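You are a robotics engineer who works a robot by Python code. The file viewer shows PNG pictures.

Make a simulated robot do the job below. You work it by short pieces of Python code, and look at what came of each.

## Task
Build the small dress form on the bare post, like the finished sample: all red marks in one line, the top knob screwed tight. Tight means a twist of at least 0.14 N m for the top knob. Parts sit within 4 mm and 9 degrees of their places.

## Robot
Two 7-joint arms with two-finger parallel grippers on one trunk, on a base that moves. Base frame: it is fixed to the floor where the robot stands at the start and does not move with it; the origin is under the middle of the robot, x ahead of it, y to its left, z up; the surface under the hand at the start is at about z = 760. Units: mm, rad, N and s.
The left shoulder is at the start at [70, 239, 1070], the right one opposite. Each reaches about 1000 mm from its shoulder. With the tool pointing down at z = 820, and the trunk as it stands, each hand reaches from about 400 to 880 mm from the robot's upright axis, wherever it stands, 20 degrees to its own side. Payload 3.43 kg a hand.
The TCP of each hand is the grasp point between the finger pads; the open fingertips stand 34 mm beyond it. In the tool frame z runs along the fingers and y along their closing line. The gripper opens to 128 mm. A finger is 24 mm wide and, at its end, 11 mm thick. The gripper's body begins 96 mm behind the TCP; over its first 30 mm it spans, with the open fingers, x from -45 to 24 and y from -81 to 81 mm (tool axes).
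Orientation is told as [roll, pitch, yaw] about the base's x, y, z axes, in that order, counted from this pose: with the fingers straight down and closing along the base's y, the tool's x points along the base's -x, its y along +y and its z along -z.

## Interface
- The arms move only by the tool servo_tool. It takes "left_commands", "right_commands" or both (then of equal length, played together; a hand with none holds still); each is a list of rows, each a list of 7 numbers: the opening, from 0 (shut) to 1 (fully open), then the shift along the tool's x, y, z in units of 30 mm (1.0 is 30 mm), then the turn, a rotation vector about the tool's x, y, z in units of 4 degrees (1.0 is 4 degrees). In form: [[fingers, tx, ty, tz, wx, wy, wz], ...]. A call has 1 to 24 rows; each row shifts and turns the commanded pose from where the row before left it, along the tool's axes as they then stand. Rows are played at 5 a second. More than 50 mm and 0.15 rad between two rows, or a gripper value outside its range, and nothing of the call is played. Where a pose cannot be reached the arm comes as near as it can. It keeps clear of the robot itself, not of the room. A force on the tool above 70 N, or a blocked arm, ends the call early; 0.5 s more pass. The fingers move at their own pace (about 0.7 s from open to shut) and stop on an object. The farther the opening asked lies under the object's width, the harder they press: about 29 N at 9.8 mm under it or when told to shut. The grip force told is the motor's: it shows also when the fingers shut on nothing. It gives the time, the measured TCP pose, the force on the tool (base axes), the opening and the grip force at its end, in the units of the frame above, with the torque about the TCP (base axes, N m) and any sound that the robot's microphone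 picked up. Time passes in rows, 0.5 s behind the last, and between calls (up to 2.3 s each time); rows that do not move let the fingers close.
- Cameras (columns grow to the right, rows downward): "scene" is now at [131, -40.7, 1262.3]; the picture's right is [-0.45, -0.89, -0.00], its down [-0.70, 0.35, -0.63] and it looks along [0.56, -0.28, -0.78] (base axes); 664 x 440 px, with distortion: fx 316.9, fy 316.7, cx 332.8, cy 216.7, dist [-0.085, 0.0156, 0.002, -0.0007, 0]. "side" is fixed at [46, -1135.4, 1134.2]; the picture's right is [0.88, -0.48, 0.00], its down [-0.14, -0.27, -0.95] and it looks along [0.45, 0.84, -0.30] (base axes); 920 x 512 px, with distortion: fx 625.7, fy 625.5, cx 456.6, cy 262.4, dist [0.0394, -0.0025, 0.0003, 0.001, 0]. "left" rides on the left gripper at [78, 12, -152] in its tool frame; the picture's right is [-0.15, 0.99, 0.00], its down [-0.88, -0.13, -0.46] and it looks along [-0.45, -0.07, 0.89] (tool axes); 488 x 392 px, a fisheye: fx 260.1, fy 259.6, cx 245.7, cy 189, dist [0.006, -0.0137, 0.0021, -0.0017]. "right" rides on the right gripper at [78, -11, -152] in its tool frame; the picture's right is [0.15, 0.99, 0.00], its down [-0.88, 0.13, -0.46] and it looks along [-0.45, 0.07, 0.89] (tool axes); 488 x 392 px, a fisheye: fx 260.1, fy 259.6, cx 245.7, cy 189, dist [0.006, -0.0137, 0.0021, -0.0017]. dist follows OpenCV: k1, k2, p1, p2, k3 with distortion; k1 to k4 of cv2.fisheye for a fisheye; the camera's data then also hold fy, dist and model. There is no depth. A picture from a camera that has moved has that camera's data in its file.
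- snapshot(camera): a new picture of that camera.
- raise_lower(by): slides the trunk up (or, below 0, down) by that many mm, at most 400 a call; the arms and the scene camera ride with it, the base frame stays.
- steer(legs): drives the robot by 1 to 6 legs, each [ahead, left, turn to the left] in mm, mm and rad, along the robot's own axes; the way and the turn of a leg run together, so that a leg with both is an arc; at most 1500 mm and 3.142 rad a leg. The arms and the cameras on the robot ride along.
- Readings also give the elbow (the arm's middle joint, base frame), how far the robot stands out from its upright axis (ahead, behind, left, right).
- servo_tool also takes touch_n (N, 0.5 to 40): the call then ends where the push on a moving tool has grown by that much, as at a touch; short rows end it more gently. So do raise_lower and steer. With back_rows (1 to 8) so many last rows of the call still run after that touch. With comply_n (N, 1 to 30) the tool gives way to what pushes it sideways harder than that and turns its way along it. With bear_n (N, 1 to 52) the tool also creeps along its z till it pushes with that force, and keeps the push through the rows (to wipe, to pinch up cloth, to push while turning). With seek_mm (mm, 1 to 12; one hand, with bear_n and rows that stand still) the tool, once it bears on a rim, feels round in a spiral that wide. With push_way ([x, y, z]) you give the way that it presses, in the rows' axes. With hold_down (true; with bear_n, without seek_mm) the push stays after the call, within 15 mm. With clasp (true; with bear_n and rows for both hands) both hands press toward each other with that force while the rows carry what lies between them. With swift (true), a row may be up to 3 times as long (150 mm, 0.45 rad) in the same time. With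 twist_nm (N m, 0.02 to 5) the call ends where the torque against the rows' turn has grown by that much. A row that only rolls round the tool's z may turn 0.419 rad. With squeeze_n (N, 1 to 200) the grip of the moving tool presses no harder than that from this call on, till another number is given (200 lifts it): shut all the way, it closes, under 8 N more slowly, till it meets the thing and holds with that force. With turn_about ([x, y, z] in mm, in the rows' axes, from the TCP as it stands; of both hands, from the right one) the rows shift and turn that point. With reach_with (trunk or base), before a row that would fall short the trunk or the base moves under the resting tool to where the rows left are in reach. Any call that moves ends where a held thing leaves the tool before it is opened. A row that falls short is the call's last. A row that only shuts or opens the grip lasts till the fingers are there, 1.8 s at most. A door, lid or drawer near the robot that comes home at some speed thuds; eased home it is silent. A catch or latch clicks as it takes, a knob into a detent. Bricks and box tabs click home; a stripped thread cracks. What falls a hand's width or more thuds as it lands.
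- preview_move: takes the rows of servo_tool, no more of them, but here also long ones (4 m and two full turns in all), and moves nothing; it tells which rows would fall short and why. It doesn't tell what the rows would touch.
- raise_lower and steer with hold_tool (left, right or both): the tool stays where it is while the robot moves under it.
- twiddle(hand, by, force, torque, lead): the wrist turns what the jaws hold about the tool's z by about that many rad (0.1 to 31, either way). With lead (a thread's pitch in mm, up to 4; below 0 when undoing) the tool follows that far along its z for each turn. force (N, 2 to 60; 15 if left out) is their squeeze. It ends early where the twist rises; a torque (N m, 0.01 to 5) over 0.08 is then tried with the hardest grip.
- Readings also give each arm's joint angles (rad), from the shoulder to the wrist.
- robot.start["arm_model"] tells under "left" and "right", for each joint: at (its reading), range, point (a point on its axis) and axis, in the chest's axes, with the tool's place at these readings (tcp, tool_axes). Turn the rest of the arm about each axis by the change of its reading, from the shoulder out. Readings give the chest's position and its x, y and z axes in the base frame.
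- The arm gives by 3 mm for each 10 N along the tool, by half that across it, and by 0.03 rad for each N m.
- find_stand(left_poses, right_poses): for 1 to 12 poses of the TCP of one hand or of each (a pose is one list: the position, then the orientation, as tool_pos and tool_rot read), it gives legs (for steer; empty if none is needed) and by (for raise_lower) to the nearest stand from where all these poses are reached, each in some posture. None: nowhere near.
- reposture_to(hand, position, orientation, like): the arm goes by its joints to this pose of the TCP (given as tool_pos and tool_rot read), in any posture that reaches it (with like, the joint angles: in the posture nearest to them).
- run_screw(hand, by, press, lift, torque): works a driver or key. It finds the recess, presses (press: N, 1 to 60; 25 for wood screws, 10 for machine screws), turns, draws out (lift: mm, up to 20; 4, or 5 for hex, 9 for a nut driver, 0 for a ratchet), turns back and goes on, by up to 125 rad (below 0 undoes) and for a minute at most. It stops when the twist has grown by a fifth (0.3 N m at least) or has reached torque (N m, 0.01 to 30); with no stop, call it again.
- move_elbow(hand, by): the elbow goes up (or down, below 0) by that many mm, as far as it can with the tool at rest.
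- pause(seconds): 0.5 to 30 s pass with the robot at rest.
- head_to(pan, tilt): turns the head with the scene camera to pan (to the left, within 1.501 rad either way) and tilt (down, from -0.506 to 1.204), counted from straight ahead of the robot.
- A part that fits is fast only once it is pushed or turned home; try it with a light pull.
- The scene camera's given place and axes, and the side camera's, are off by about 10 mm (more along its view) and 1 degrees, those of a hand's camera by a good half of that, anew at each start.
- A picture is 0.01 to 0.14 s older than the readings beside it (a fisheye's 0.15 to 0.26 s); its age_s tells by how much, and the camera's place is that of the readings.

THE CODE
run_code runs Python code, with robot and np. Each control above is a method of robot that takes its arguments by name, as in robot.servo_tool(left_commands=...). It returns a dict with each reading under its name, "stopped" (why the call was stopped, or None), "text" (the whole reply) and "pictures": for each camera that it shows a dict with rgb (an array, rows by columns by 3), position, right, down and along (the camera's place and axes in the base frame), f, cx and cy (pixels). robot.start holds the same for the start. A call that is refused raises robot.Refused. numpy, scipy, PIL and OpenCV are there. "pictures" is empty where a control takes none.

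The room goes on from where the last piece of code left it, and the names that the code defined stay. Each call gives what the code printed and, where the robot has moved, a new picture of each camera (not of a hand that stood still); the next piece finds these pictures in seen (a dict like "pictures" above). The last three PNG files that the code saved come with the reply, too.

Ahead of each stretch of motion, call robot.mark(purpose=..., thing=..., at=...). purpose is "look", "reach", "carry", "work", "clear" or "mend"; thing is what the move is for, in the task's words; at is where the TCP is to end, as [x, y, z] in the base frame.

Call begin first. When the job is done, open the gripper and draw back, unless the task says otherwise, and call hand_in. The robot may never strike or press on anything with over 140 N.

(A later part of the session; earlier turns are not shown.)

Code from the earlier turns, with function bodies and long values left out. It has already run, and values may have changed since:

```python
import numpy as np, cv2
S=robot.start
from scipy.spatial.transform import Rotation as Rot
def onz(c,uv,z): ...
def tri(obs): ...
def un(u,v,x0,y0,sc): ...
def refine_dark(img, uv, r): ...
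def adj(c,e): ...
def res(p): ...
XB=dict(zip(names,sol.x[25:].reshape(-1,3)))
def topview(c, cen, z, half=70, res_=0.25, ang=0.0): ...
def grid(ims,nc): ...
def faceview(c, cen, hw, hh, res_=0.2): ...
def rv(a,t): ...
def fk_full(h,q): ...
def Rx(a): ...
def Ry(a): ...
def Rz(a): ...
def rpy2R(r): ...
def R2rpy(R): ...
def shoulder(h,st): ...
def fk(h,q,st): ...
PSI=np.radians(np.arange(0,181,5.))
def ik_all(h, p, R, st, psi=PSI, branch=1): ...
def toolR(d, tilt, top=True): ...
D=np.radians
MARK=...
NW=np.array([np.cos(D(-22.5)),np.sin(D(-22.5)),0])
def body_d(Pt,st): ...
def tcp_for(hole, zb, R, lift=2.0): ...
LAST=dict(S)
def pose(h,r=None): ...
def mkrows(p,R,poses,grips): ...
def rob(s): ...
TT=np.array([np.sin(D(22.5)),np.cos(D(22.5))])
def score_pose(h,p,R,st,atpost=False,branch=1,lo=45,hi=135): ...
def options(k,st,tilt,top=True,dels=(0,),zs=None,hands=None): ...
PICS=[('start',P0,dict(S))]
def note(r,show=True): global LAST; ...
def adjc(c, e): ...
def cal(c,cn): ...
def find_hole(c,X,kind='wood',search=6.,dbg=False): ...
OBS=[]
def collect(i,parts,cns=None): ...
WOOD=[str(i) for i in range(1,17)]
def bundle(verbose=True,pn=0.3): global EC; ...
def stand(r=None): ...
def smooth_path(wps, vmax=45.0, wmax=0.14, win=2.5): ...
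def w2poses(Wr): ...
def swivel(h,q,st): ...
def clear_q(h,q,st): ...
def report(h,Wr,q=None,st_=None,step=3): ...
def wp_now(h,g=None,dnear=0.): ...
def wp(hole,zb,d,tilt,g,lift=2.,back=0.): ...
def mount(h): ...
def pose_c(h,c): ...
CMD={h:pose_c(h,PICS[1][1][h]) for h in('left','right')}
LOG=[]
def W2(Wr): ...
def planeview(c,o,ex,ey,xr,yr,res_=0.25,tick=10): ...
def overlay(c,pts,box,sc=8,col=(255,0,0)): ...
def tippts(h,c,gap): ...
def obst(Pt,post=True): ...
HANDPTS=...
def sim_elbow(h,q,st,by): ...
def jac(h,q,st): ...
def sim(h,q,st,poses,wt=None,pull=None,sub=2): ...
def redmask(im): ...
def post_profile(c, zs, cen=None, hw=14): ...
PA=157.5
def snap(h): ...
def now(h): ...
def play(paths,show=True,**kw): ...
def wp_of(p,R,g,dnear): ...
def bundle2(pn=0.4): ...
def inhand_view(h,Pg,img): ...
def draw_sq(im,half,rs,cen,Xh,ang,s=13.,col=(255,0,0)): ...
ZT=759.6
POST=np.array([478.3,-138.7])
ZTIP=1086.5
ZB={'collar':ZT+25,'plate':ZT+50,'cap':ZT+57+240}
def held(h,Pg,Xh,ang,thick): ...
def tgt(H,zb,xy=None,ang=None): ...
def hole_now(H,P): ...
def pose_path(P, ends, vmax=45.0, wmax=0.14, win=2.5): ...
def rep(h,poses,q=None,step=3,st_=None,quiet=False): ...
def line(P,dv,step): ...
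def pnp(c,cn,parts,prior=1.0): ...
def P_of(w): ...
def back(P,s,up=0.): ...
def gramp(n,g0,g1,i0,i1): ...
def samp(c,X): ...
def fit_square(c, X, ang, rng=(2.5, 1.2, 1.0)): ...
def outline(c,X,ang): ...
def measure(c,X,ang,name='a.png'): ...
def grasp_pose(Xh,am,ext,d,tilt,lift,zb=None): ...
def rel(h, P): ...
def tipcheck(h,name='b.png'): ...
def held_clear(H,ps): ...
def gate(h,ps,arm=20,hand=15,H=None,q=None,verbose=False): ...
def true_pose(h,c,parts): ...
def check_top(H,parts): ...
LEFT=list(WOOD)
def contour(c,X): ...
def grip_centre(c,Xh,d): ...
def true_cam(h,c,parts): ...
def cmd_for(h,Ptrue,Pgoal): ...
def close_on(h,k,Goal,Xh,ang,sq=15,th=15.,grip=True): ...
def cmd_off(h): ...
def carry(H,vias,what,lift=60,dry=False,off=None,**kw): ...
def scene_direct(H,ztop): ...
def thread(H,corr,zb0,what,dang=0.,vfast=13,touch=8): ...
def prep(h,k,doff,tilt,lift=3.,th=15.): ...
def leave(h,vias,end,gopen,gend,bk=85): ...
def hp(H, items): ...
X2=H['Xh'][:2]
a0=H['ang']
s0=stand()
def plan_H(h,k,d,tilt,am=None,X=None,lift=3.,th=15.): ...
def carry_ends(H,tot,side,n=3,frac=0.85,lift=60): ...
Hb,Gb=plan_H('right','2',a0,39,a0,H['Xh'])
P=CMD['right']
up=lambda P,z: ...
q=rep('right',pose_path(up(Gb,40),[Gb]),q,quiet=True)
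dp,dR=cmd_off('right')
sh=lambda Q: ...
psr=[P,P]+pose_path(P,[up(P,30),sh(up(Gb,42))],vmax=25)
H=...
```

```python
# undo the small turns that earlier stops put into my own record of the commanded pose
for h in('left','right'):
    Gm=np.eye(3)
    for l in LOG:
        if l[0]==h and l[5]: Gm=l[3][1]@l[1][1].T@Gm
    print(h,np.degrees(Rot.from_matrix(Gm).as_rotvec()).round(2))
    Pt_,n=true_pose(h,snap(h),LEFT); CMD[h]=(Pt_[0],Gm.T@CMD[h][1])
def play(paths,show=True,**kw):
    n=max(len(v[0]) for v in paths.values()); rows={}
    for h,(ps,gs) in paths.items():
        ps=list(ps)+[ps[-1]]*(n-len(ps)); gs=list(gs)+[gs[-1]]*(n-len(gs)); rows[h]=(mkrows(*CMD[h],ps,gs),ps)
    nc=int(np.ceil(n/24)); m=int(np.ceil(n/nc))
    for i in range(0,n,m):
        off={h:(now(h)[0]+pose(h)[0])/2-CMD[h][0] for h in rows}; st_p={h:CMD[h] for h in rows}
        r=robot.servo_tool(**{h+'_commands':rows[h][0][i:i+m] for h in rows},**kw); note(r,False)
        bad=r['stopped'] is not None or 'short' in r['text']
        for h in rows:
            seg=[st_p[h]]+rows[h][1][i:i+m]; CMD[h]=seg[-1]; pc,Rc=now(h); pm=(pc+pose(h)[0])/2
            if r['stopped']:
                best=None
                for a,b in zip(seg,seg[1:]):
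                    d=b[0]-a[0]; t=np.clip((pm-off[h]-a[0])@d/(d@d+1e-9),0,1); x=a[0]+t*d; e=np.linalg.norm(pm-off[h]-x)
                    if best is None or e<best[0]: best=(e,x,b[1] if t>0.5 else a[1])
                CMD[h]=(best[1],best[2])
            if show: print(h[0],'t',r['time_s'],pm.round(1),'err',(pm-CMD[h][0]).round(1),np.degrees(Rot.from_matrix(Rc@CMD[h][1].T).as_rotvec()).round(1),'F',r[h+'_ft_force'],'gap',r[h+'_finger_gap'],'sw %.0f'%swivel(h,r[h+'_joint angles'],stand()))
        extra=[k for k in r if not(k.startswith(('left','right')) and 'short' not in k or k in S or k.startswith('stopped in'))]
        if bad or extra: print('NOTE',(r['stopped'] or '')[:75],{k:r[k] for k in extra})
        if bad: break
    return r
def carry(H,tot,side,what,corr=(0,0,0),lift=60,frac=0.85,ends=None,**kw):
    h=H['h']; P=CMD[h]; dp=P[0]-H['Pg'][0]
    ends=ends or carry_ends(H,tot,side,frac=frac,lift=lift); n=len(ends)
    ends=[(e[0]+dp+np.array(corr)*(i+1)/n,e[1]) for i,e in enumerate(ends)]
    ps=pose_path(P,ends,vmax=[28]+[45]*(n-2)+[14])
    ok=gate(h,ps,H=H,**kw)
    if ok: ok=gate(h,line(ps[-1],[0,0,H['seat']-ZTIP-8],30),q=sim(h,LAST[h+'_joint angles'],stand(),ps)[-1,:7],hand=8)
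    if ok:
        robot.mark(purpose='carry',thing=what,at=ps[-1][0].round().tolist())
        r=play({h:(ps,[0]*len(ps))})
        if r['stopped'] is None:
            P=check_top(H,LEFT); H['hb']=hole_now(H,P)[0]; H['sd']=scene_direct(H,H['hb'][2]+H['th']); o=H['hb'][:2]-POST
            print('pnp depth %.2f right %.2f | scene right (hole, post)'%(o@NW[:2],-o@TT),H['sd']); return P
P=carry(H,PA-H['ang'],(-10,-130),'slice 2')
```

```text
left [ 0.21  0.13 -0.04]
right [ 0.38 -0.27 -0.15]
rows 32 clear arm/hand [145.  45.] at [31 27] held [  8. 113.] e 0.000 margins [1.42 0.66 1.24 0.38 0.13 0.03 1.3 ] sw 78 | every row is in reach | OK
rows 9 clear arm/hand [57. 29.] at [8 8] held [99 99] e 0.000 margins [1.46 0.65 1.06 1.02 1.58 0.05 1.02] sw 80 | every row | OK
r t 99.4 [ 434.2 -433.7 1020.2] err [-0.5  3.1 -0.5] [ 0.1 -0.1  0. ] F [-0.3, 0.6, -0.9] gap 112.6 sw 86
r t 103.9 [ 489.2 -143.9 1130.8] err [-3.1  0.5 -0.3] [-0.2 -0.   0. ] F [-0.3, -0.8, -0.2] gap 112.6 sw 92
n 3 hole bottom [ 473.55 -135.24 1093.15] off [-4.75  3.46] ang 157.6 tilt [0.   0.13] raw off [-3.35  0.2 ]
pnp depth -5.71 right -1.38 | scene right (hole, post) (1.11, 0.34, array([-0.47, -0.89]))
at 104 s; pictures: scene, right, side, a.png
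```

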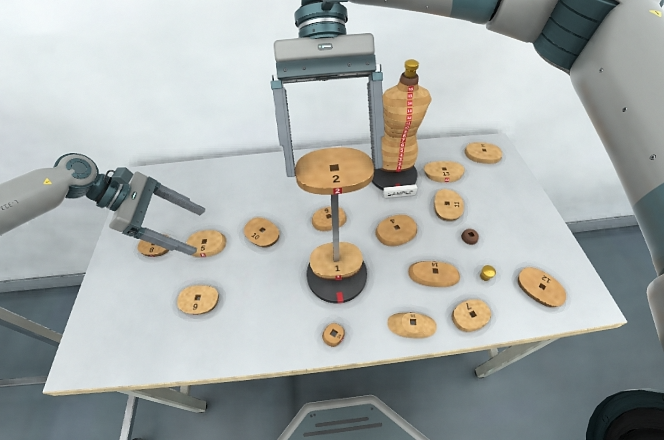

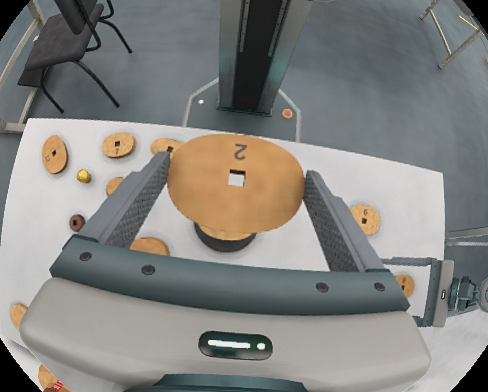

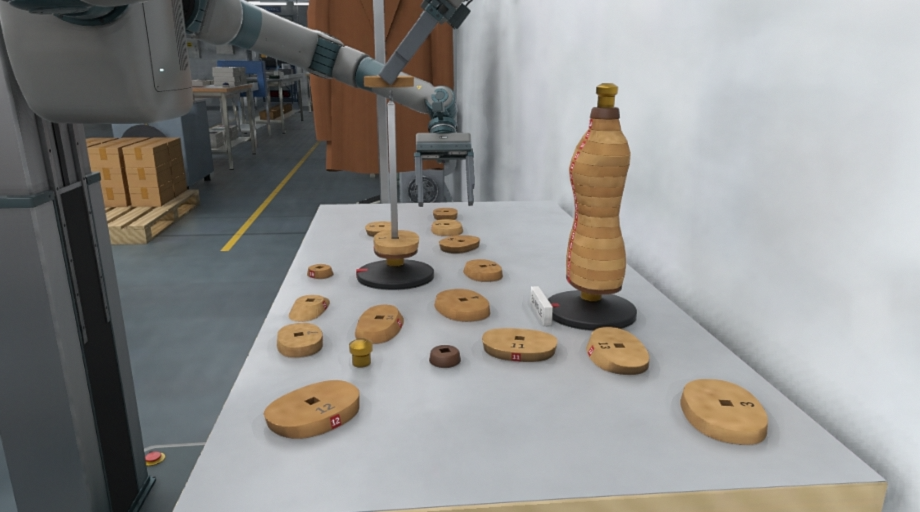

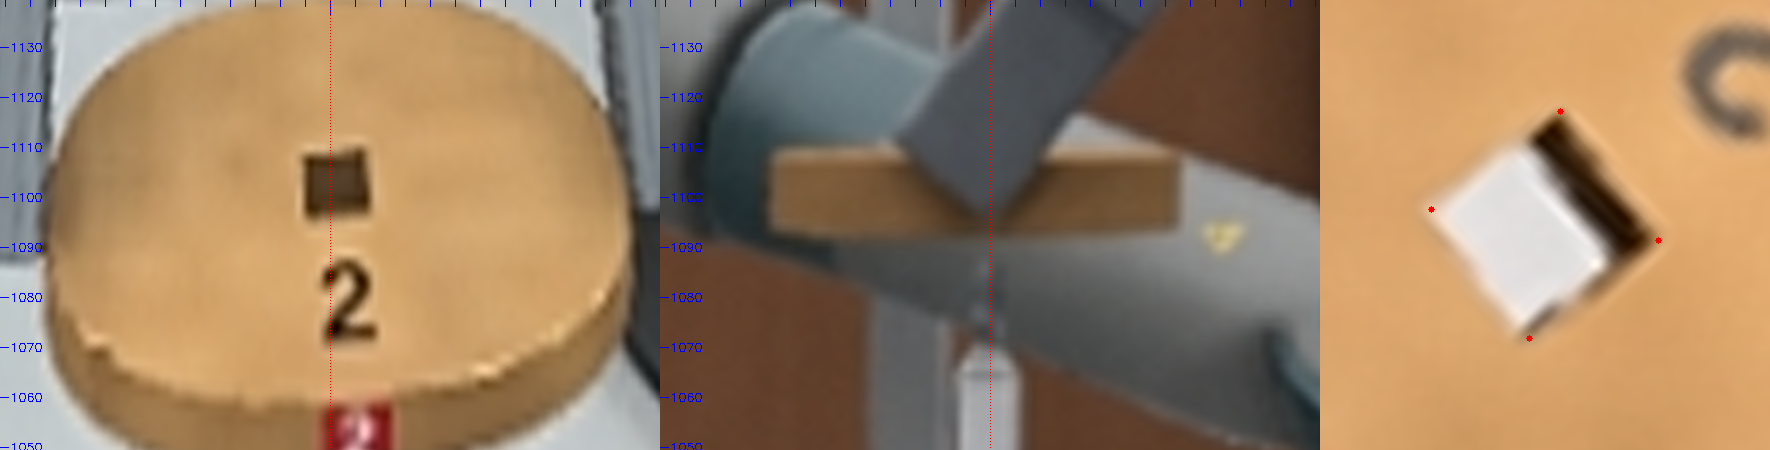

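```python
def tab(dep,lat): return dep*NW[:2]+lat*TT
def put(H,dep,right,what,**kw):
    # dep,right: measured offsets of the hole from the post
    r=thread(H,-dep*NW[:2]+right*TT,H['hb'][2],what,**kw); h=H['h']
    P,n=true_pose(h,snap(h),LEFT); hb=hole_now(H,P)[0]; print('seat: underside %.1f, expected %.1f'%(hb[2],H['seat']),'n',n,'xy',(hb[:2]-POST).round(1))
    CMD[h]=(P[0],CMD[h][1]); return r['stopped'] is not None and abs(hb[2]-H['seat'])<3.5
def thread(H,corr,zb0,what,dang=0.,vfast=13,touch=8):
    h=H['h']; seat=H['seat']; P=CMD[h]; R=Rz(D(dang))@P[1]; P1=(P[0]+np.array([corr[0],corr[1],-2])+(P[1]-R)@H['t'],R)
    z1=max(ZTIP-24-min(H['th'],15)-3,seat-4); ps=[P1]+line(P1,[0,0,z1-zb0+2],5); ps+=[ps[-1]]*(2 if z1>seat else 0)
    if np.hypot(*corr)>3: ps=[((P[0]+P1[0])/2+np.array([corr[0],corr[1],0])*0.2+[0,0,0.7],R)]+ps
    robot.mark(purpose='carry',thing=what,at=(P1[0]+[0,0,seat-zb0+2]).round().tolist())
    r=play({h:(ps,[0]*len(ps))},touch_n=touch)
    if r['stopped'] or z1<=seat-3.9: return r
    def ease(r):
        F=np.array(r[h+'_ft_force'])[:2]; m=np.linalg.norm(F); d=F/m*min(0.25+m/6,1.5) if m>1.5 else F*0; return np.array([*d,0])
    P=CMD[h]; e=ease(r)
    if z1-seat>40:
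        ps=pose_path(P,[(P[0]+e+[0,0,-15],P[1]),(P[0]+e+[0,0,seat+7-z1],P[1])],vmax=vfast,win=2); r=play({h:(ps,[0]*len(ps))}); z1=seat+7; e=ease(r)
        if r['stopped'] or np.linalg.norm(r[h+'_ft_force'])>14: print('force!'); return r
    ps=line(CMD[h],e+[0,0,seat-5-z1],4); r=play({h:(ps,[0]*len(ps))},touch_n=5)
    return r
if put(H,-5.5,0.0,'slice 2'):
    via=[P_of(wp(tab(545,-85),905,112,39,1)),P_of(wp(tab(575,-300),890,35,39,1))]
    psR,gsR=leave('right',via,P_of(wp(XB['3'],ZT,-35,39,1,lift=50)),1,1)
    if gate('right',psR):
        robot.mark(purpose='reach',thing='slice 3, after letting go of slice 2',at=psR[-1][0].round().tolist())
        r=play({'right':(psR,gsR)})
```

```text
r t 106.8 [ 494.7 -145.2 1082.6] err [-2.6  1.3  0.1] [-0.2 -0.  -0. ] F [0.4, 0.9, -0.6] gap 112.6 sw 92
r t 110.9 [ 494.5 -146.3  877.9] err [-2.9  0.2  0.3] [ 0.1 -0.  -0.1] F [0.6, 2.4, 1.1] gap 112.6 sw 93
r t 112.4 [ 493.8 -145.9  869.4] err [-3.7  0.2  0.3] [-0.1  0.1 -0. ] F [0.1, 0.5, 1.1] gap 112.6 sw 93
NOTE stopped in row 4 (right hand): the force on the tool changed by as much as  {}
seat: underside 831.8, expected 832.6 n 5 xy [-0.5 -0. ]
rows 32 clear arm/hand [47. 29.] at [9 0] held [99 99] e 0.000 margins [1.53 0.63 0.78 0.63 0.76 0.29 0.93] sw 103 | every row is in reach | OK
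r t 116.4 [ 450.9 -385.   936.7] err [ 3.7 -0.9  1.8] [ 0.  -0.   0.3] F [-0.2, -0.5, -0.8] gap 127.8 sw 96
r t 120.6 [ 604.2 -733.9  846.3] err [ 4.4 -1.   2.7] [-0.2  0.1 -0. ] F [0.1, 1.0, 0.2] gap 127.8 sw 101
at 121 s; pictures: scene, right, side
```

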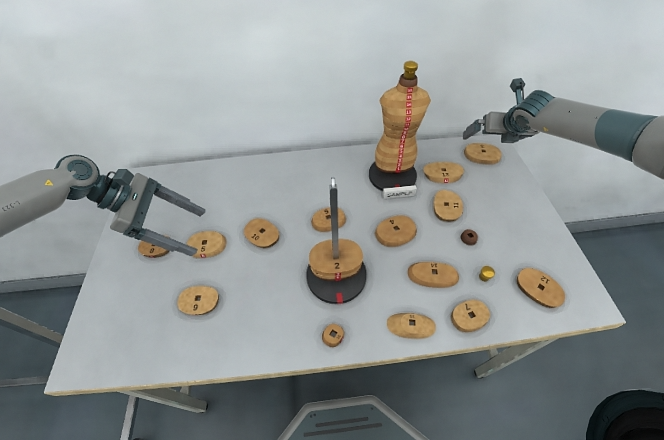

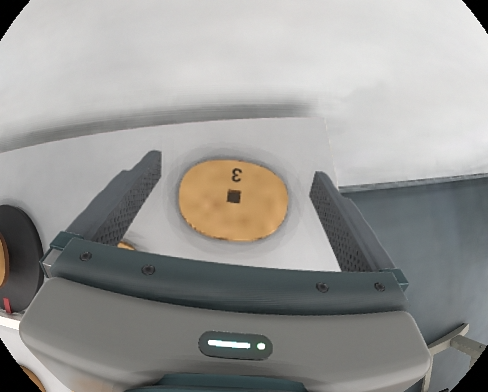

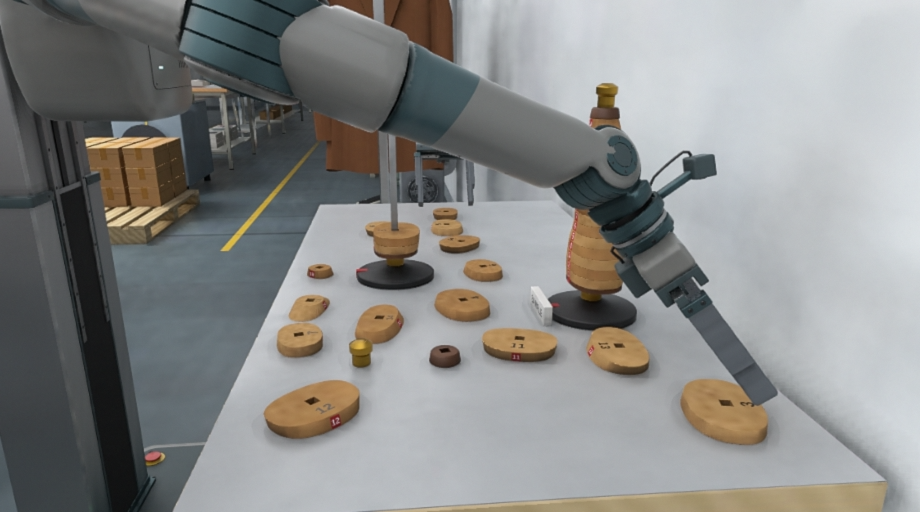

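```python
def carry(H,tot,side,what,corr=(0,0,0),lift=60,frac=0.85,ends=None,**kw):
    h=H['h']; P=CMD[h]; dp=P[0]-H['Pg'][0]
    ends=ends or carry_ends(H,tot,side,frac=frac,lift=lift); n=len(ends)
    ends=[(e[0]+dp*(1-min(1,i/(n-2)))+np.array(corr)*min(1,i/(n-2)),e[1]) for i,e in enumerate(ends)]
    ps=pose_path(P,ends,vmax=[28]+[45]*(n-2)+[14])
    ok=gate(h,ps,H=H,**kw)
    if ok: ok=gate(h,line(ps[-1],[0,0,H['seat']-ZTIP-8],30),q=sim(h,LAST[h+'_joint angles'],stand(),ps)[-1,:7],hand=8)
    if ok:
        robot.mark(purpose='carry',thing=what,at=ps[-1][0].round().tolist())
        r=play({h:(ps,[0]*len(ps))})
        if r['stopped'] is None:
            P=check_top(H,LEFT); H['hb']=hole_now(H,P)[0]; H['sd']=scene_direct(H,H['hb'][2]+H['th']); o=H['hb'][:2]-POST
            print('pnp depth %.2f right %.2f | scene right (hole, post)'%(o@NW[:2],-o@TT),H['sd']); return P
def pick(h,k,doff,tilt,lift=3.,guard=False,sq=15):
    G=prep(h,k,doff,tilt,lift)
    if not gate(h,G['ps'],hand=8,arm=15): return None
    robot.mark(purpose='reach',thing='slice '+k,at=G['ps'][-1][0].round().tolist())
    r=play({h:(G['ps'],G['gs'])},**({'touch_n':4} if guard else {}))
    if r['stopped']: print('touched'); return None
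    H=close_on(h,k,G['Goal'],G['Xh'],G['ang'],sq=sq); LEFT.remove(k); H['seat']=ZB[k]+0.5; return H
H=pick('right','3',0,39,lift=2.5,guard=True)
if H:
    a0=H['ang']; tot=PA-a0; X=H['Xh'][:2]
    ends=hp(H,[(X,ZT+60,a0),(tab(680,-370),900,a0+tot*0.25),(tab(560,-260),1010,a0+tot*0.55),(tab(500,-75),ZTIP+24,a0+tot*0.85),(tab(497,32),ZTIP+20,a0+tot*0.98),(POST,ZTIP+8,PA)])
    P=carry(H,tot,None,'slice 3',ends=ends)
```

```text
3 pnp 0 [ 3.8 -1.8  2.1]
hole [ 610.08 -740.74  774.6 ] ang -32.2 size (np.float64(12.93), np.float64(12.93)) | outline ang -34.9 back/front/right/left [-44.5  38.  -55.4  55. ] | blob (array([ 609.82, -740.82]), np.float64(-32.2))
width 110.3 contact along -1.0 -0.4 across -0.2
rows 7 clear arm/hand [171.  76.] at [0 0] held [99 99] e 0.000 margins [1.7  1.23 0.89 1.01 0.71 1.38 2.16] sw 104 | every row is in reach | OK
r t 123.2 [ 597.7 -730.9  797.9] err [ 4.5 -0.8  3.9] [-0.1 -0.2 -0.1] F [-0.8, 0.8, -0.2] gap 127.8 sw 105
r t 124.6 [ 597.8 -731.5  797.3] err [ 4.6 -1.4  3.3] [-0.2 -0.2  0. ] F [-0.5, 0.7, 0.6] gap 110.9 sw 105
pnp 0 [ 0.65 -0.53  0.72]
hole [ 609.25 -740.88  774.6 ] ang -36.0 size (np.float64(12.75), np.float64(12.59)) | outline ang -34.8 back/front/right/left [-44.8  37.7 -55.7  55.3] | blob (array([ 609.17, -740.89]), np.float64(-35.4))
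rows 31 clear arm/hand [145.  33.] at [30 25] held [  8. 124.] e 0.000 margins [1.3  0.68 0.81 0.76 0.73 0.13 1.21] sw 88 | every row is in reach | OK
rows 9 clear arm/hand [57. 29.] at [8 8] held [99 99] e 0.000 margins [1.35 0.65 0.9  1.01 1.71 0.16 1.  ] sw 89 | every row | OK
r t 128.4 [ 423.8 -486.  1029.9] err [4.4 2.  0.9] [-0.2 -0.2 -0. ] F [0.1, -0.2, -0.1] gap 110.9 sw 91
r t 132.8 [ 495.5 -143.8 1132. ] err [3.3 1.1 1. ] [-0.3 -0.2 -0.2] F [-0.2, 0.2, -0.1] gap 110.9 sw 95
n 5 hole bottom [ 479.93 -136.33 1094.87] off [1.63 2.37] ang 157.4 tilt [-0.05  0.29] raw off [3.18 0.66]
pnp depth 0.60 right -2.81 | scene right (hole, post) (-1.56, 0.16, array([-0.47, -0.89]))
at 133 s; pictures: scene, right, side, b.png, a.png
```

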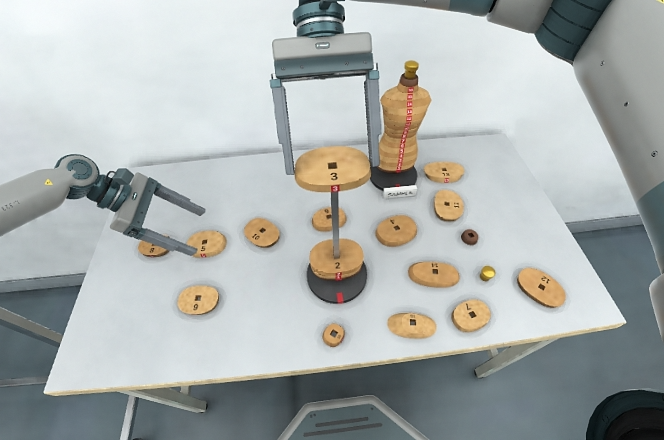

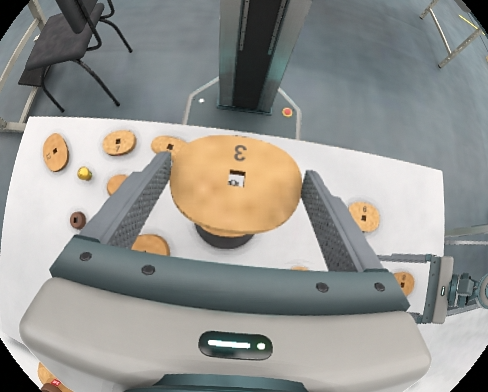

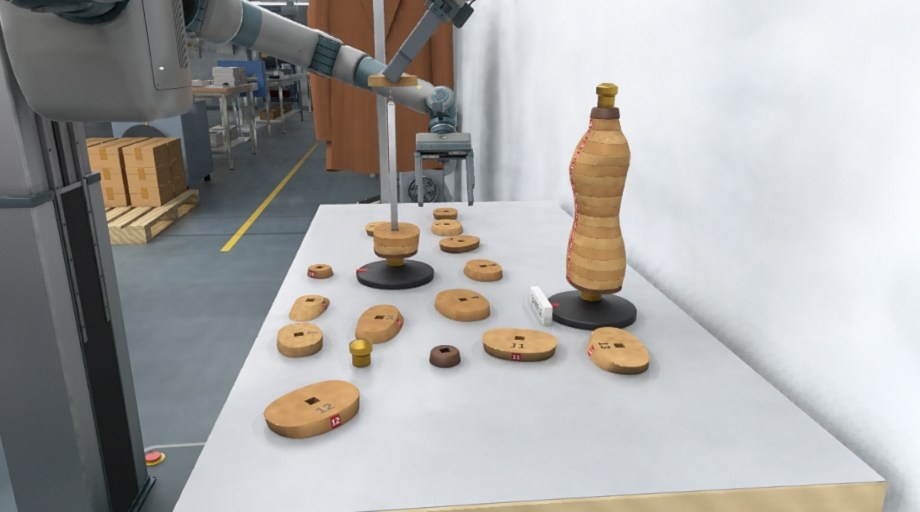

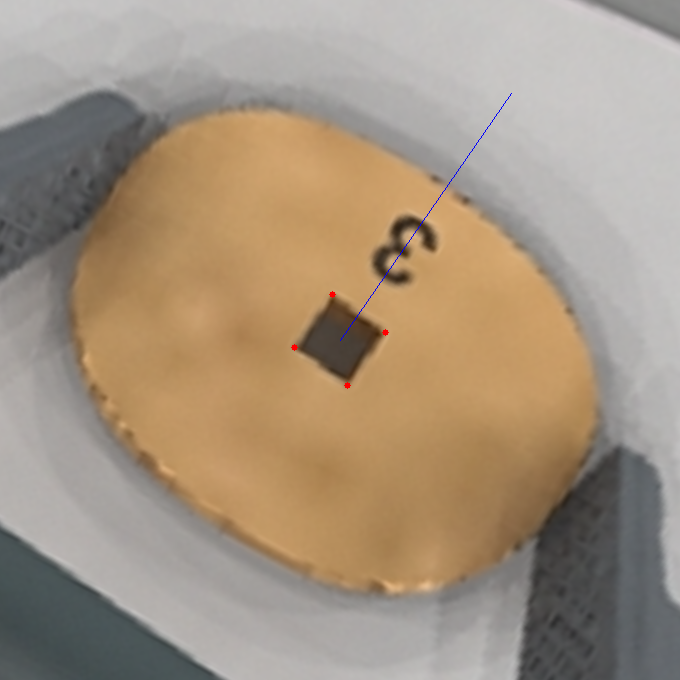

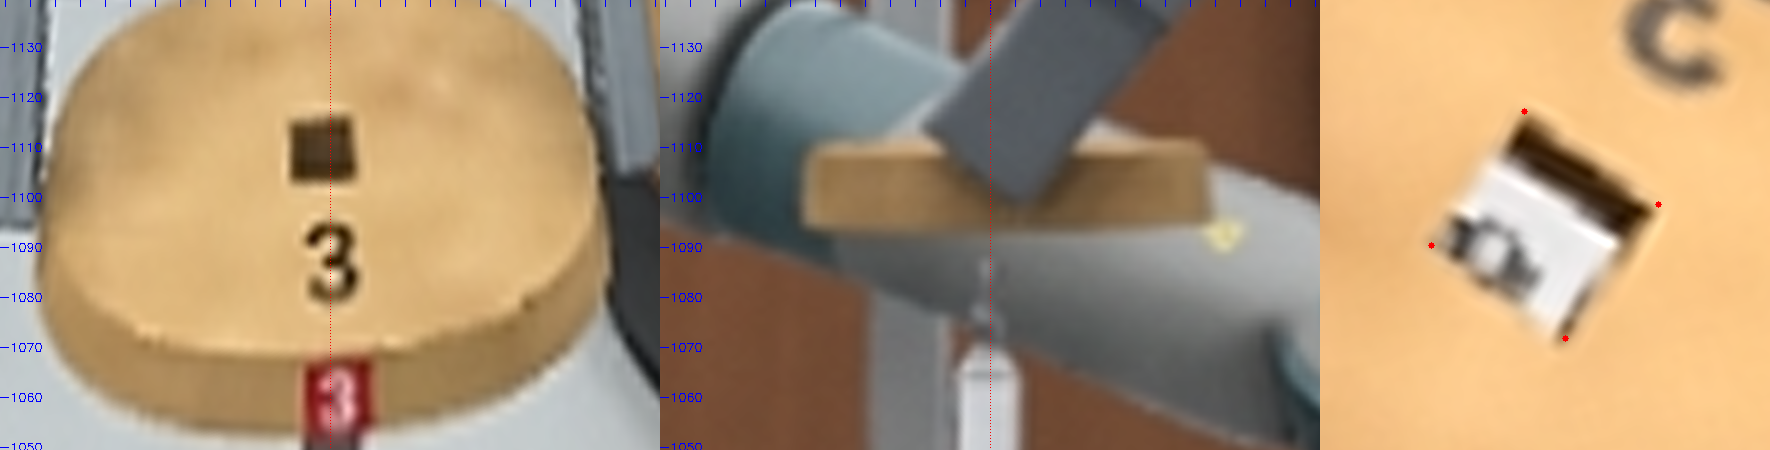

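```python
ok=put(H,0.9,-1.9,'slice 3'); print(ok)
def survey(k):
    best=None
    for i,(nm,PP,rr) in enumerate(PICS):
        for cn in PP:
            if cn=='side': continue
            c=cal(PP[cn],cn); v=XB[k]-c['position']; L=np.linalg.norm(v)
            if any(o[0]==i and o[1]==cn and o[2]==k for o in OBS):
                q=-v[2]/L/L*c['f']*(-v[2]/L)
                if best is None or q>best[0]: best=(q,c,i,cn)
    a,ext=outline(best[1],XB[k],MARK[k]); return round(a,1),ext,best[2:]
for k in WOOD[3:]: print(k,survey(k),round(XB[k]@NW),round(XB[k][:2]@TT))
def trial(h,k,doff,tilt,vias,side,tot=None,q=None,P=None,frac=0.85,st_=None,bk=85):
    st_=st_ or stand(); q=LAST[h+'_joint angles'] if q is None else q; P=P or CMD[h]
    Hh,G=plan_H(h,k,MARK[k]+doff,tilt); tot=PA-MARK[k] if tot is None else tot
    ps=pose_path(P,[back(P,bk,4)]+vias+[up(G,50),G]); print('  reach',end=' '); q1=rep(h,ps,q,st_=st_,quiet=True)
    ps=pose_path(G,carry_ends(Hh,tot,side,frac=frac)+[tgt(Hh,Hh['seat'])]); print('  carry',end=' '); q2=rep(h,ps,q1,st_=st_,quiet=True)
    return q2,tgt(Hh,Hh['seat'])
for doff in(0,8,15):
    print(doff); trial('right','4',doff,39,[P_of(wp(tab(545,-85),905,112,39,1))],(-10,-130))
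```

```text
r t 136.4 [ 494.2 -144.6 1081.8] err [3.6 1.7 1.2] [-0.2 -0.  -0.2] F [-0.4, 0.0, 0.4] gap 110.9 sw 96
r t 140.3 [ 494.1 -145.9  892.3] err [3.5 0.4 2. ] [-0.1 -0.1 -0.2] F [-0.6, 3.3, 1.5] gap 110.9 sw 96
r t 141.7 [ 494.1 -144.7  885.2] err [3.6 1.1 2.1] [-0.1  0.1 -0.1] F [-0.4, 0.3, 2.0] gap 110.9 sw 96
NOTE stopped in row 4 (right hand): the force on the tool changed by as much as  {}
seat: underside 847.7, expected 847.1 n 5 xy [-0.1 -0.1]
True
4 (np.float64(-16.6), array([-46.1,  38.6, -58.2,  40.6]), (0, 'right')) 598 -110
5 (np.float64(154.8), array([-37.6,  35.5, -44.7,  56.8]), (1, 'left')) 618 375
6 (np.float64(-6.8), array([-34.9,  31.5, -41.6,  49.3]), (0, 'left')) 656 56
7 (np.float64(-6.4), array([-26.9,  34.7, -44. ,  41.5]), (0, 'right')) 357 -219
8 (np.float64(146.2), array([-22.6,  33.1, -42.2,  47.6]), (0, 'left')) 629 506
9 (np.float64(153.2), array([-31.4,  36.5, -45.8,  47.1]), (0, 'left')) 468 371
10 (np.float64(112.9), array([-31.9,  41.5, -48.2,  48.5]), (0, 'left')) 634 229
11 (np.float64(-128.7), array([-34.1,  44.1, -51.6,  52.1]), (0, 'right')) 657 -262
12 (np.float64(-88.6), array([-38.2,  27.7, -40.3,  54.2]), (4, 'right')) 395 -402
13 (np.float64(150.1), array([-34.7,  48.8, -61.4,  51. ]), (0, 'right')) 785 -298
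14 (np.float64(-34.7), array([-30.1,  33.8, -61. ,  54.4]), (0, 'right')) 467 -170
15 (np.float64(-34.2), array([-35.3,  19.8, -48.4,  52.2]), (0, 'scene')) 358 -89
16 (np.float64(-133.1), array([-19.3,  23.9, -28.6,  19.7]), (0, 'scene')) 356 78
0
  reach rows 26 min clear arm/hand [48. 35.] max e 0.000 limit margin [1.48 0.63 0.62 0.31 0.04 0.32 0.93] end sw 90
  carry rows 30 min clear arm/hand [57. 29.] max e 0.000 limit margin [1.3  0.66 0.84 0.28 0.06 0.15 1.02] end sw 89
8
  reach rows 25 min clear arm/hand [48. 35.] max e 0.000 limit margin [1.48 0.63 0.62 0.35 0.09 0.32 0.93] end sw 95
  carry rows 30 min clear arm/hand [57. 29.] max e 0.000 limit margin [1.24 0.61 0.68 0.32 0.11 0.12 0.89] end sw 94
15
  reach rows 24 min clear arm/hand [48. 35.] max e 0.000 limit margin [1.48 0.63 0.62 0.38 0.18 0.32 0.93] end sw 97
  carry rows 30 min clear arm/hand [57. 29.] max e 0.000 limit margin [1.23 0.57 0.64 0.36 0.19 0.07 0.8 ] end sw 95
at 142 s; pictures: scene, right, side
```

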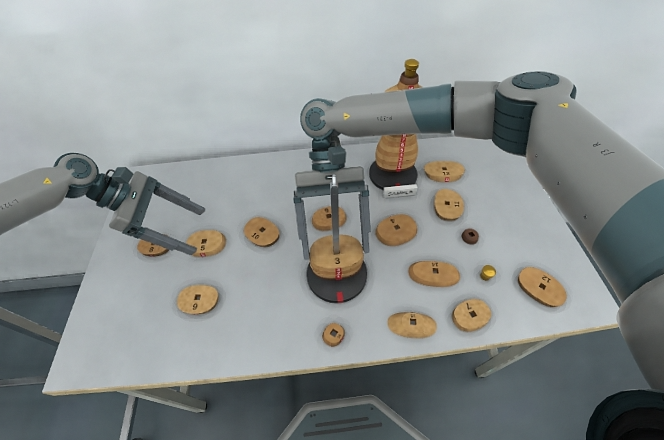

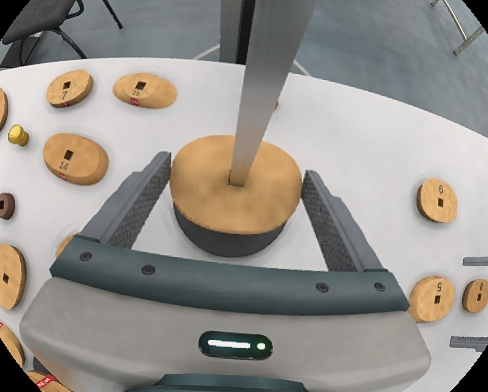

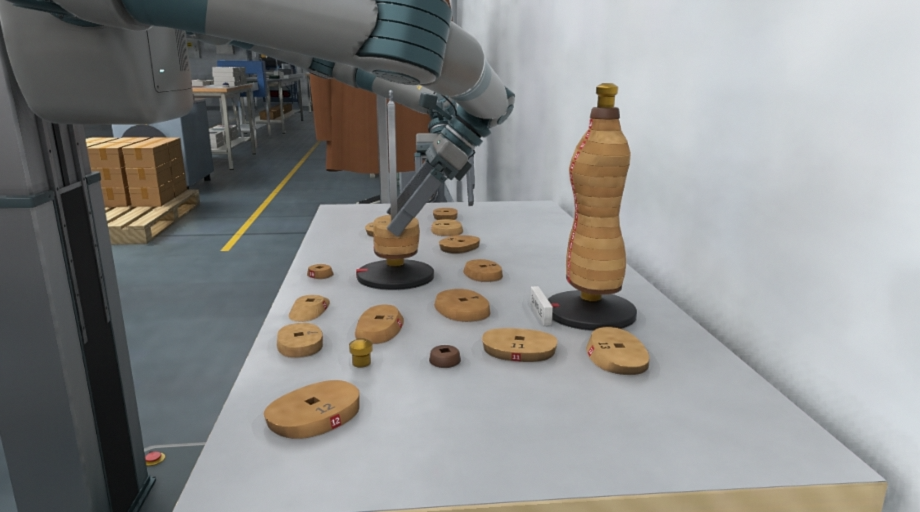

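```python
STACK=ZB['4']; MARK.update({'5':154.8,'6':-8,'7':-6.4,'9':153,'10':113,'11':-128.7,'14':-34.7,'15':-34.5})
FPTS=np.array([[x,s*y,z] for x in(-12,12) for s in(-1,1) for y in(0,11) for z in(34,0,-40)],float)
def stack_clear(ps,gs,skip=0):
    out=[]
    for P,g in list(zip(ps,gs))[skip:]:
        F=FPTS.copy(); F[:,1]+=np.tile(np.repeat([-1,1],6),2)*g*64; X=P[0]+np.vstack([F,HANDPTS[:-8]])@P[1].T
        out.append(np.hypot(np.maximum(np.linalg.norm(X[:,:2]-POST,axis=1)-58,0),np.maximum(X[:,2]-STACK,0)).min())
    return round(min(out)),skip+int(np.argmin(out))
def go(h,ps,gs,what,skip=5,**kw):
    sc=stack_clear(ps,gs,skip); print('stack',sc)
    if gate(h,ps,**kw) and sc[0]>=8:
        robot.mark(purpose='reach',thing=what,at=ps[-1][0].round().tolist())
        r=play({h:(ps,gs)}); return r['stopped'] is None and 'short' not in r['text']
psR,gsR=leave('right',[P_of(wp(tab(550,-85),905,112,39,1))],P_of(wp(XB['4'],ZT,MARK['4']+5,39,1,lift=50)),1,1)
if go('right',psR,gsR,'slice 4, after letting go of slice 3'):
    H=pick('right','4',5,39,lift=2.5,guard=True)
    if H: P=carry(H,PA-H['ang'],(-10,-130),'slice 4')
```

```text
stack (47, 21)
rows 27 clear arm/hand [45. 29.] at [9 0] held [99 99] e 0.000 margins [1.48 0.62 0.61 0.32 0.16 0.31 0.93] sw 93 | every row is in reach | OK
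r t 146.1 [ 485.7 -308.2  927.3] err [ 2.3 -1.   1.3] [ 0.1 -0.2 -0.1] F [-0.7, 0.1, -0.2] gap 127.7 sw 97
r t 149.1 [ 498.9 -332.   845.6] err [ 3.3 -1.1  2. ] [-0.1 -0.2 -0.3] F [0.1, 0.8, -0.4] gap 127.7 sw 93
4 pnp 5 [ 3.  -0.1  1.6]
hole [ 510.65 -330.68  774.6 ] ang -4.0 size (np.float64(12.95), np.float64(13.06)) | outline ang -5.1 back/front/right/left [-42.8  36.4 -52.   52. ] | blob (array([ 510.67, -330.67]), np.float64(-4.6))
width 103.5 contact along -2.3 -3.9 across 0.4
rows 7 clear arm/hand [157.  93.] at [3 0] held [99 99] e 0.000 margins [1.89 1.31 0.92 0.33 0.05 1.   1.8 ] sw 94 | every row is in reach | OK
r t 151.9 [ 491.4 -330.2  796.2] err [ 2.  -0.   1.8] [-0.1 -0.2 -0.2] F [-1.0, -0.5, -0.5] gap 123.7 sw 93
r t 153.1 [ 490.8 -330.7  796.3] err [ 1.4 -0.5  1.8] [-0.  -0.1 -0.3] F [0.8, 0.4, -0.5] gap 105.5 sw 93
pnp 3 [-0.54  0.37 -0.76]
hole [ 512.03 -331.08  774.6 ] ang -4.2 size (np.float64(13.05), np.float64(13.05)) | outline ang -4.3 back/front/right/left [-43.4  36.4 -52.   51.8] | blob (array([ 512.08, -331.  ]), np.float64(-4.1))
rows 27 clear arm/hand [138.  40.] at [16 22] held [ 8. 88.] e 0.000 margins [1.25 0.65 0.7  0.29 0.06 0.12 1.1 ] sw 92 | every row is in reach | OK
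rows 8 clear arm/hand [61. 34.] at [7 7] held [99 99] e 0.000 margins [1.31 0.62 0.84 1.05 1.75 0.15 0.93] sw 94 | every row | OK
r t 156.5 [ 481.  -312.2 1030.2] err [-0.1  0.2  3.2] [-0.3 -0.2  0. ] F [0.9, -0.4, -0.6] gap 105.4 sw 94
r t 160.3 [ 497.2 -145.6 1130.4] err [ 0.6  0.  -0.1] [-0.1 -0.  -0.2] F [0.2, 0.1, -0.3] gap 105.4 sw 96
n 4 hole bottom [ 478.08 -137.53 1093.91] off [-0.22  1.17] ang 157.3 tilt [0.   0.11] raw off [ 0.09 -0.32]
pnp depth -0.65 right -0.99 | scene right (hole, post) (0.07, 0.29, array([-0.47, -0.88]))
at 160 s; pictures: scene, right, side, b.png, a.png
```

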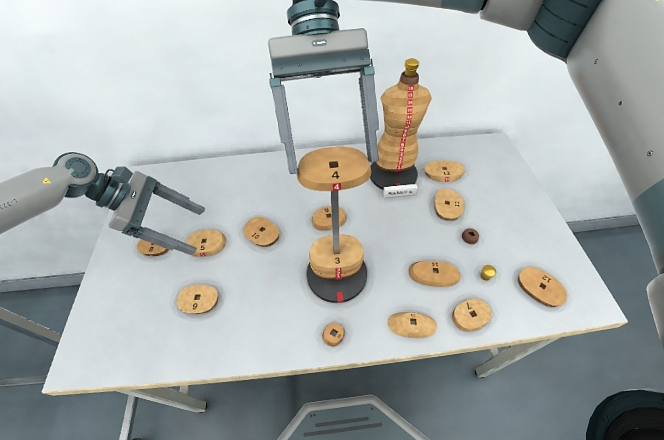

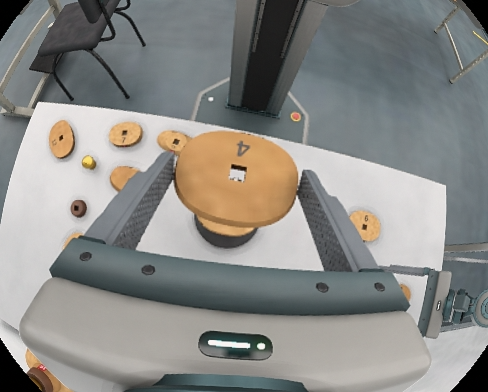

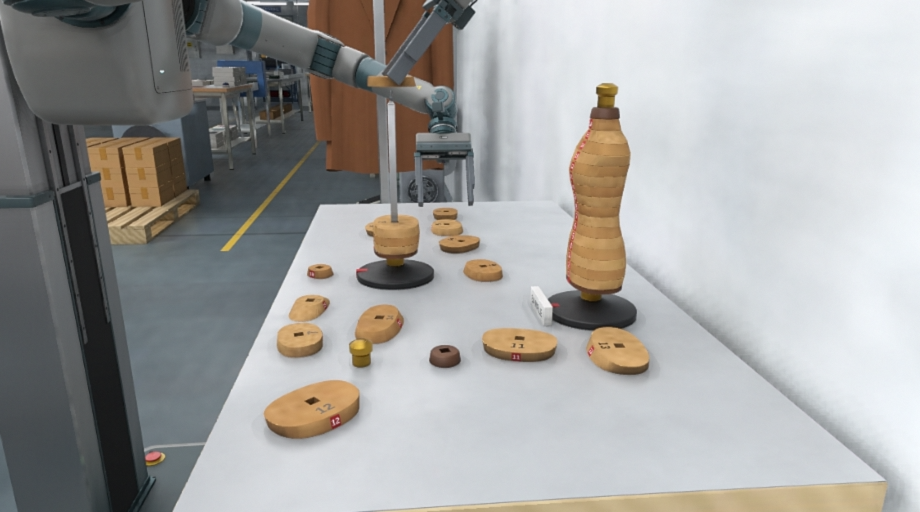

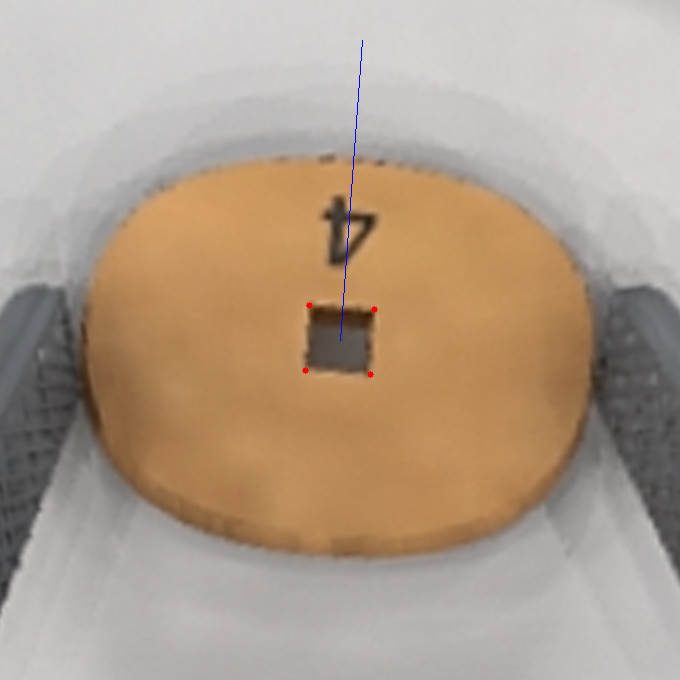

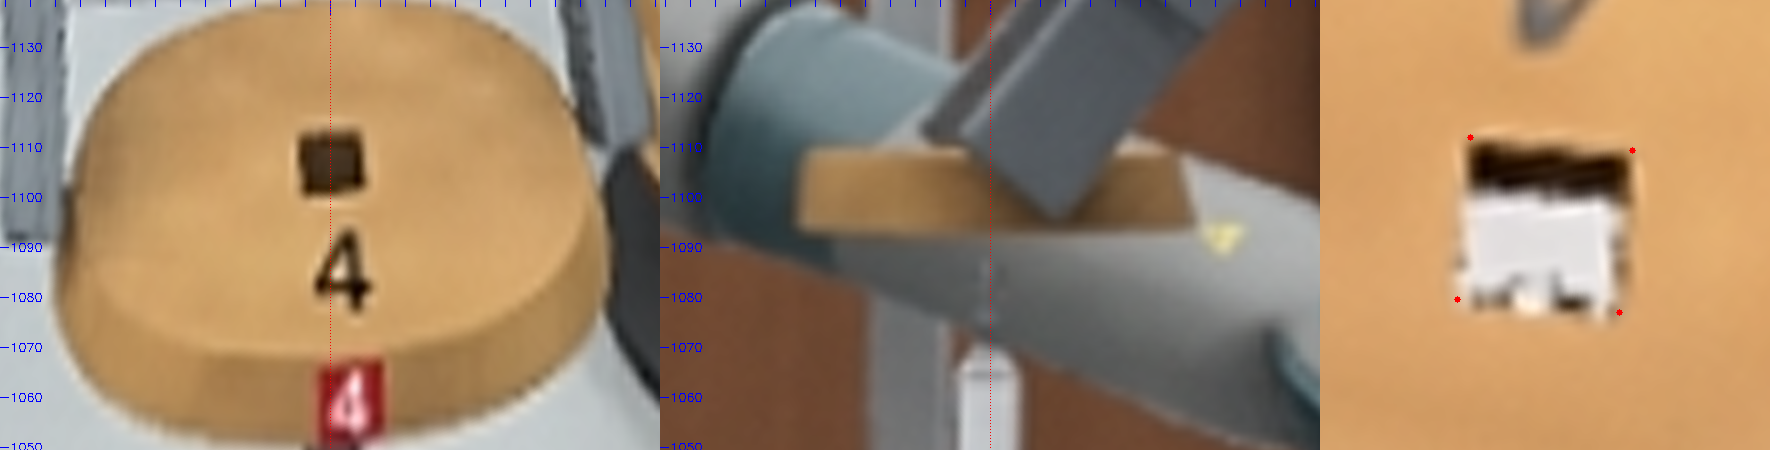

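```python
ok=put(H,-0.4,-0.4,'slice 4'); print(ok); STACK=ZB['5']
st=stand()
for k,tl in(('5',39),('6',25),('7',25),('8',25),('9',25),('10',25),('11',22)):
    print(k,[(o[0],o[1],o[2],o[3][:2],o[4][:2]) for o in options(k,st,D(tl),True,(0,-12,12,-24,24),hands='lr')[:6]])
```

```text
r t 163.0 [ 498.  -144.9 1082.3] err [1.1 1.2 1.3] [-0.1 -0.1 -0.2] F [0.3, 0.1, 0.0] gap 105.4 sw 96
r t 166.6 [ 498.6 -146.7  906.3] err [ 1.7 -0.6  0.6] [ 0.   0.1 -0.2] F [-1.1, 1.4, 0.2] gap 105.4 sw 97
r t 168.1 [ 499.1 -145.8  898.8] err [2.5 0.1 0.6] [ 0.  -0.  -0.2] F [-1.0, 0.4, 1.3] gap 105.4 sw 97
NOTE stopped in row 4 (right hand): the force on the tool changed by as much as  {}
seat: underside 862.4, expected 862.1 n 6 xy [-0.1  0.2]
True
5 [(0.3, 'lR', 0, (0.85, 95), (0.33, 60)), (0.25, 'lR', -12, (0.71, 95), (0.44, 65)), (0.2, 'lR', -24, (0.61, 100), (0.47, 70)), (0.18, 'lR', 12, (0.94, 90), (0.23, 55)), (0.17, 'lB', 24, (0.32, 115), (0.47, 105)), (0.15, 'lB', 12, (0.23, 115), (0.39, 110))]
6 [(0.15, 'rL', 0, (0.25, 105), (0.15, 65)), (0.14, 'lR', 0, (0.14, 80), (0.15, 65)), (0.12, 'rF', 0, (0.3, 95), (0.15, 100)), (0.12, 'lF', 0, (0.37, 85), (0.15, 100)), (0.1, 'rL', 12, (0.21, 120), (0.15, 65)), (0.1, 'rL', -12, (0.24, 95), (0.15, 65))]
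7 [(0.12, 'rF', 0, (0.37, 105), (0.15, 100)), (0.07, 'rF', 12, (0.36, 105), (0.15, 95)), (0.07, 'rF', -12, (0.39, 100), (0.15, 105)), (0.03, 'rL', -24, (0.13, 110), (0.15, 65)), (0.02, 'rR', -24, (0.21, 60), (0.12, 115)), (0.02, 'rF', 24, (0.32, 105), (0.15, 85))]
8 [(0.15, 'lR', 0, (0.72, 100), (0.15, 65)), (0.12, 'lF', 0, (0.63, 100), (0.15, 100)), (0.1, 'lR', 12, (0.77, 95), (0.15, 65)), (0.1, 'lR', -12, (0.63, 100), (0.15, 65)), (0.07, 'lF', 12, (0.53, 100), (0.15, 105)), (0.07, 'lF', -12, (0.75, 95), (0.15, 95))]
9 [(0.18, 'lR', 0, (0.51, 75), (0.18, 65)), (0.15, 'lB', 0, (0.43, 105), (0.18, 95)), (0.13, 'lR', 12, (0.45, 70), (0.18, 65)), (0.13, 'lR', -12, (0.57, 85), (0.18, 65)), (0.12, 'lF', 0, (0.15, 65), (0.18, 100)), (0.1, 'lB', 12, (0.44, 100), (0.18, 90))]
10 [(0.23, 'lR', 0, (0.62, 95), (0.23, 70)), (0.2, 'rB', 0, (0.3, 85), (0.23, 100)), (0.2, 'lF', 0, (0.66, 90), (0.23, 105)), (0.18, 'lR', 12, (0.68, 95), (0.23, 70)), (0.18, 'lR', -12, (0.59, 100), (0.23, 70)), (0.15, 'rB', -12, (0.38, 80), (0.23, 95))]
11 [(0.22, 'rL', -12, (0.32, 90), (0.27, 75)), (0.19, 'rL', 0, (0.19, 80), (0.27, 75)), (0.17, 'rF', 0, (0.74, 85), (0.2, 100)), (0.16, 'rF', -12, (0.87, 90), (0.24, 105)), (0.14, 'rF', -24, (0.9, 90), (0.27, 115)), (0.13, 'rL', -24, (0.41, 90), (0.23, 75))]
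at 168 s; pictures: scene, right, side
```

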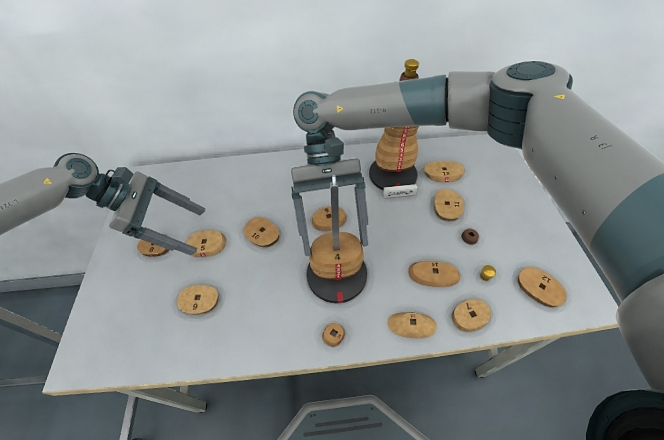

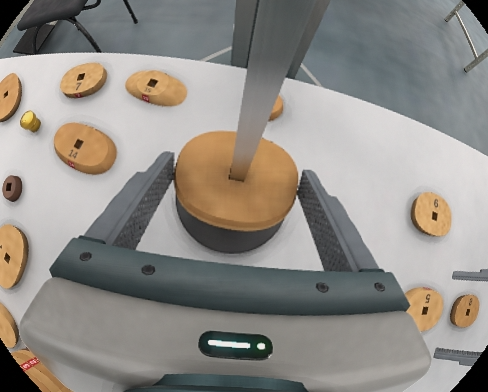

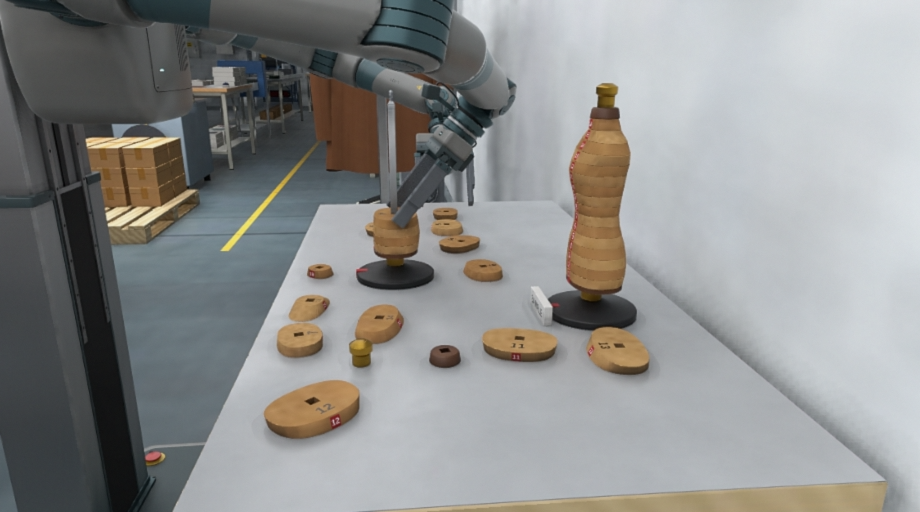

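```python
print('7 right'); qR7,PR7=trial('right','7',180,26,[P_of(wp(tab(550,-85),915,150,32,1))],(-75,-110),tot=PA-MARK['7']-360)
H5,G5=plan_H('left','5',MARK['5']+90,39)
ps=pose_path(CMD['left'],[G5]+carry_ends(H5,PA-MARK['5'],(70,110))+[tgt(H5,H5['seat'])]); print('5 left'); q5=rep('left',ps,quiet=True)
print('6 left'); q6,P6=trial('left','6',180,26,[P_of(wp(tab(570,170),900,215,32,1))],(70,110),tot=PA-MARK['6'],q=q5,P=tgt(H5,H5['seat']))
print('8 left'); q8,P8=trial('left','8',90,26,[P_of(wp(tab(440,190),950,300,26,1))],(70,110),q=q6,P=P6,bk=100)
print('11 right'); trial('right','11',-90,22,[P_of(wp(tab(440,-90),980,20,26,1))],(-20,-125),tot=PA-MARK['11']-360,q=qR7,P=PR7,bk=100)
trial('right','11',180,22,[P_of(wp(tab(440,-90),980,0,26,1))],(-75,-110),tot=PA-MARK['11']-360,q=qR7,P=PR7,bk=100)
```

```text
7 right
  reach rows 15 min clear arm/hand [67. 36.] max e 0.000 limit margin [1.43 0.6  0.57 0.37 1.22 0.28 0.81] end sw 107
  carry rows 33 min clear arm/hand [21. 20.] max e 0.050 limit margin [0.91 0.63 0.56 0.03 0.72 0.55 0.8 ] end sw 110
5 left
rows 21 min clear arm/hand [57. 29.] max e 0.000 limit margin [1.23 1.03 0.78 0.32 1.04 0.96 1.53] end sw 95
6 left
  reach rows 16 min clear arm/hand [62. 35.] max e 0.000 limit margin [1.45 0.36 0.79 0.35 1.06 0.49 0.76] end sw 95
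  carry rows 30 min clear arm/hand [21. 16.] max e 0.000 limit margin [0.86 0.37 0.5  0.15 0.76 0.48 0.72] end sw 116
8 left
  reach rows 20 min clear arm/hand [25. 24.] max e 0.131 limit margin [0.94 0.47 0.05 0.04 0.67 0.62 0.69] end sw 123
  carry rows 21 min clear arm/hand [21. 20.] max e 0.000 limit margin [0.69 0.54 0.04 0.37 1.42 1.01 1.22] end sw 146
11 right
  reach rows 27 min clear arm/hand [25.  3.] max e 0.171 limit margin [1.07 0.63 0.42 0.03 0.74 0.53 0.45] end sw 115
  carry rows 18 min clear arm/hand [34.  1.] max e 0.000 limit margin [0.8  0.86 0.37 0.34 1.44 0.59 0.46] end sw 122
  reach rows 17 min clear arm/hand [25. 11.] max e 0.170 limit margin [1.07 0.63 0.32 0.04 0.74 0.53 0.76] end sw 118
  carry rows 19 min clear arm/hand [34. 21.] max e 0.000 limit margin [0.63 0.58 0.28 0.04 0.98 0.87 0.82] end sw 127
at 168 s; pictures: none, as the robot has not moved
```

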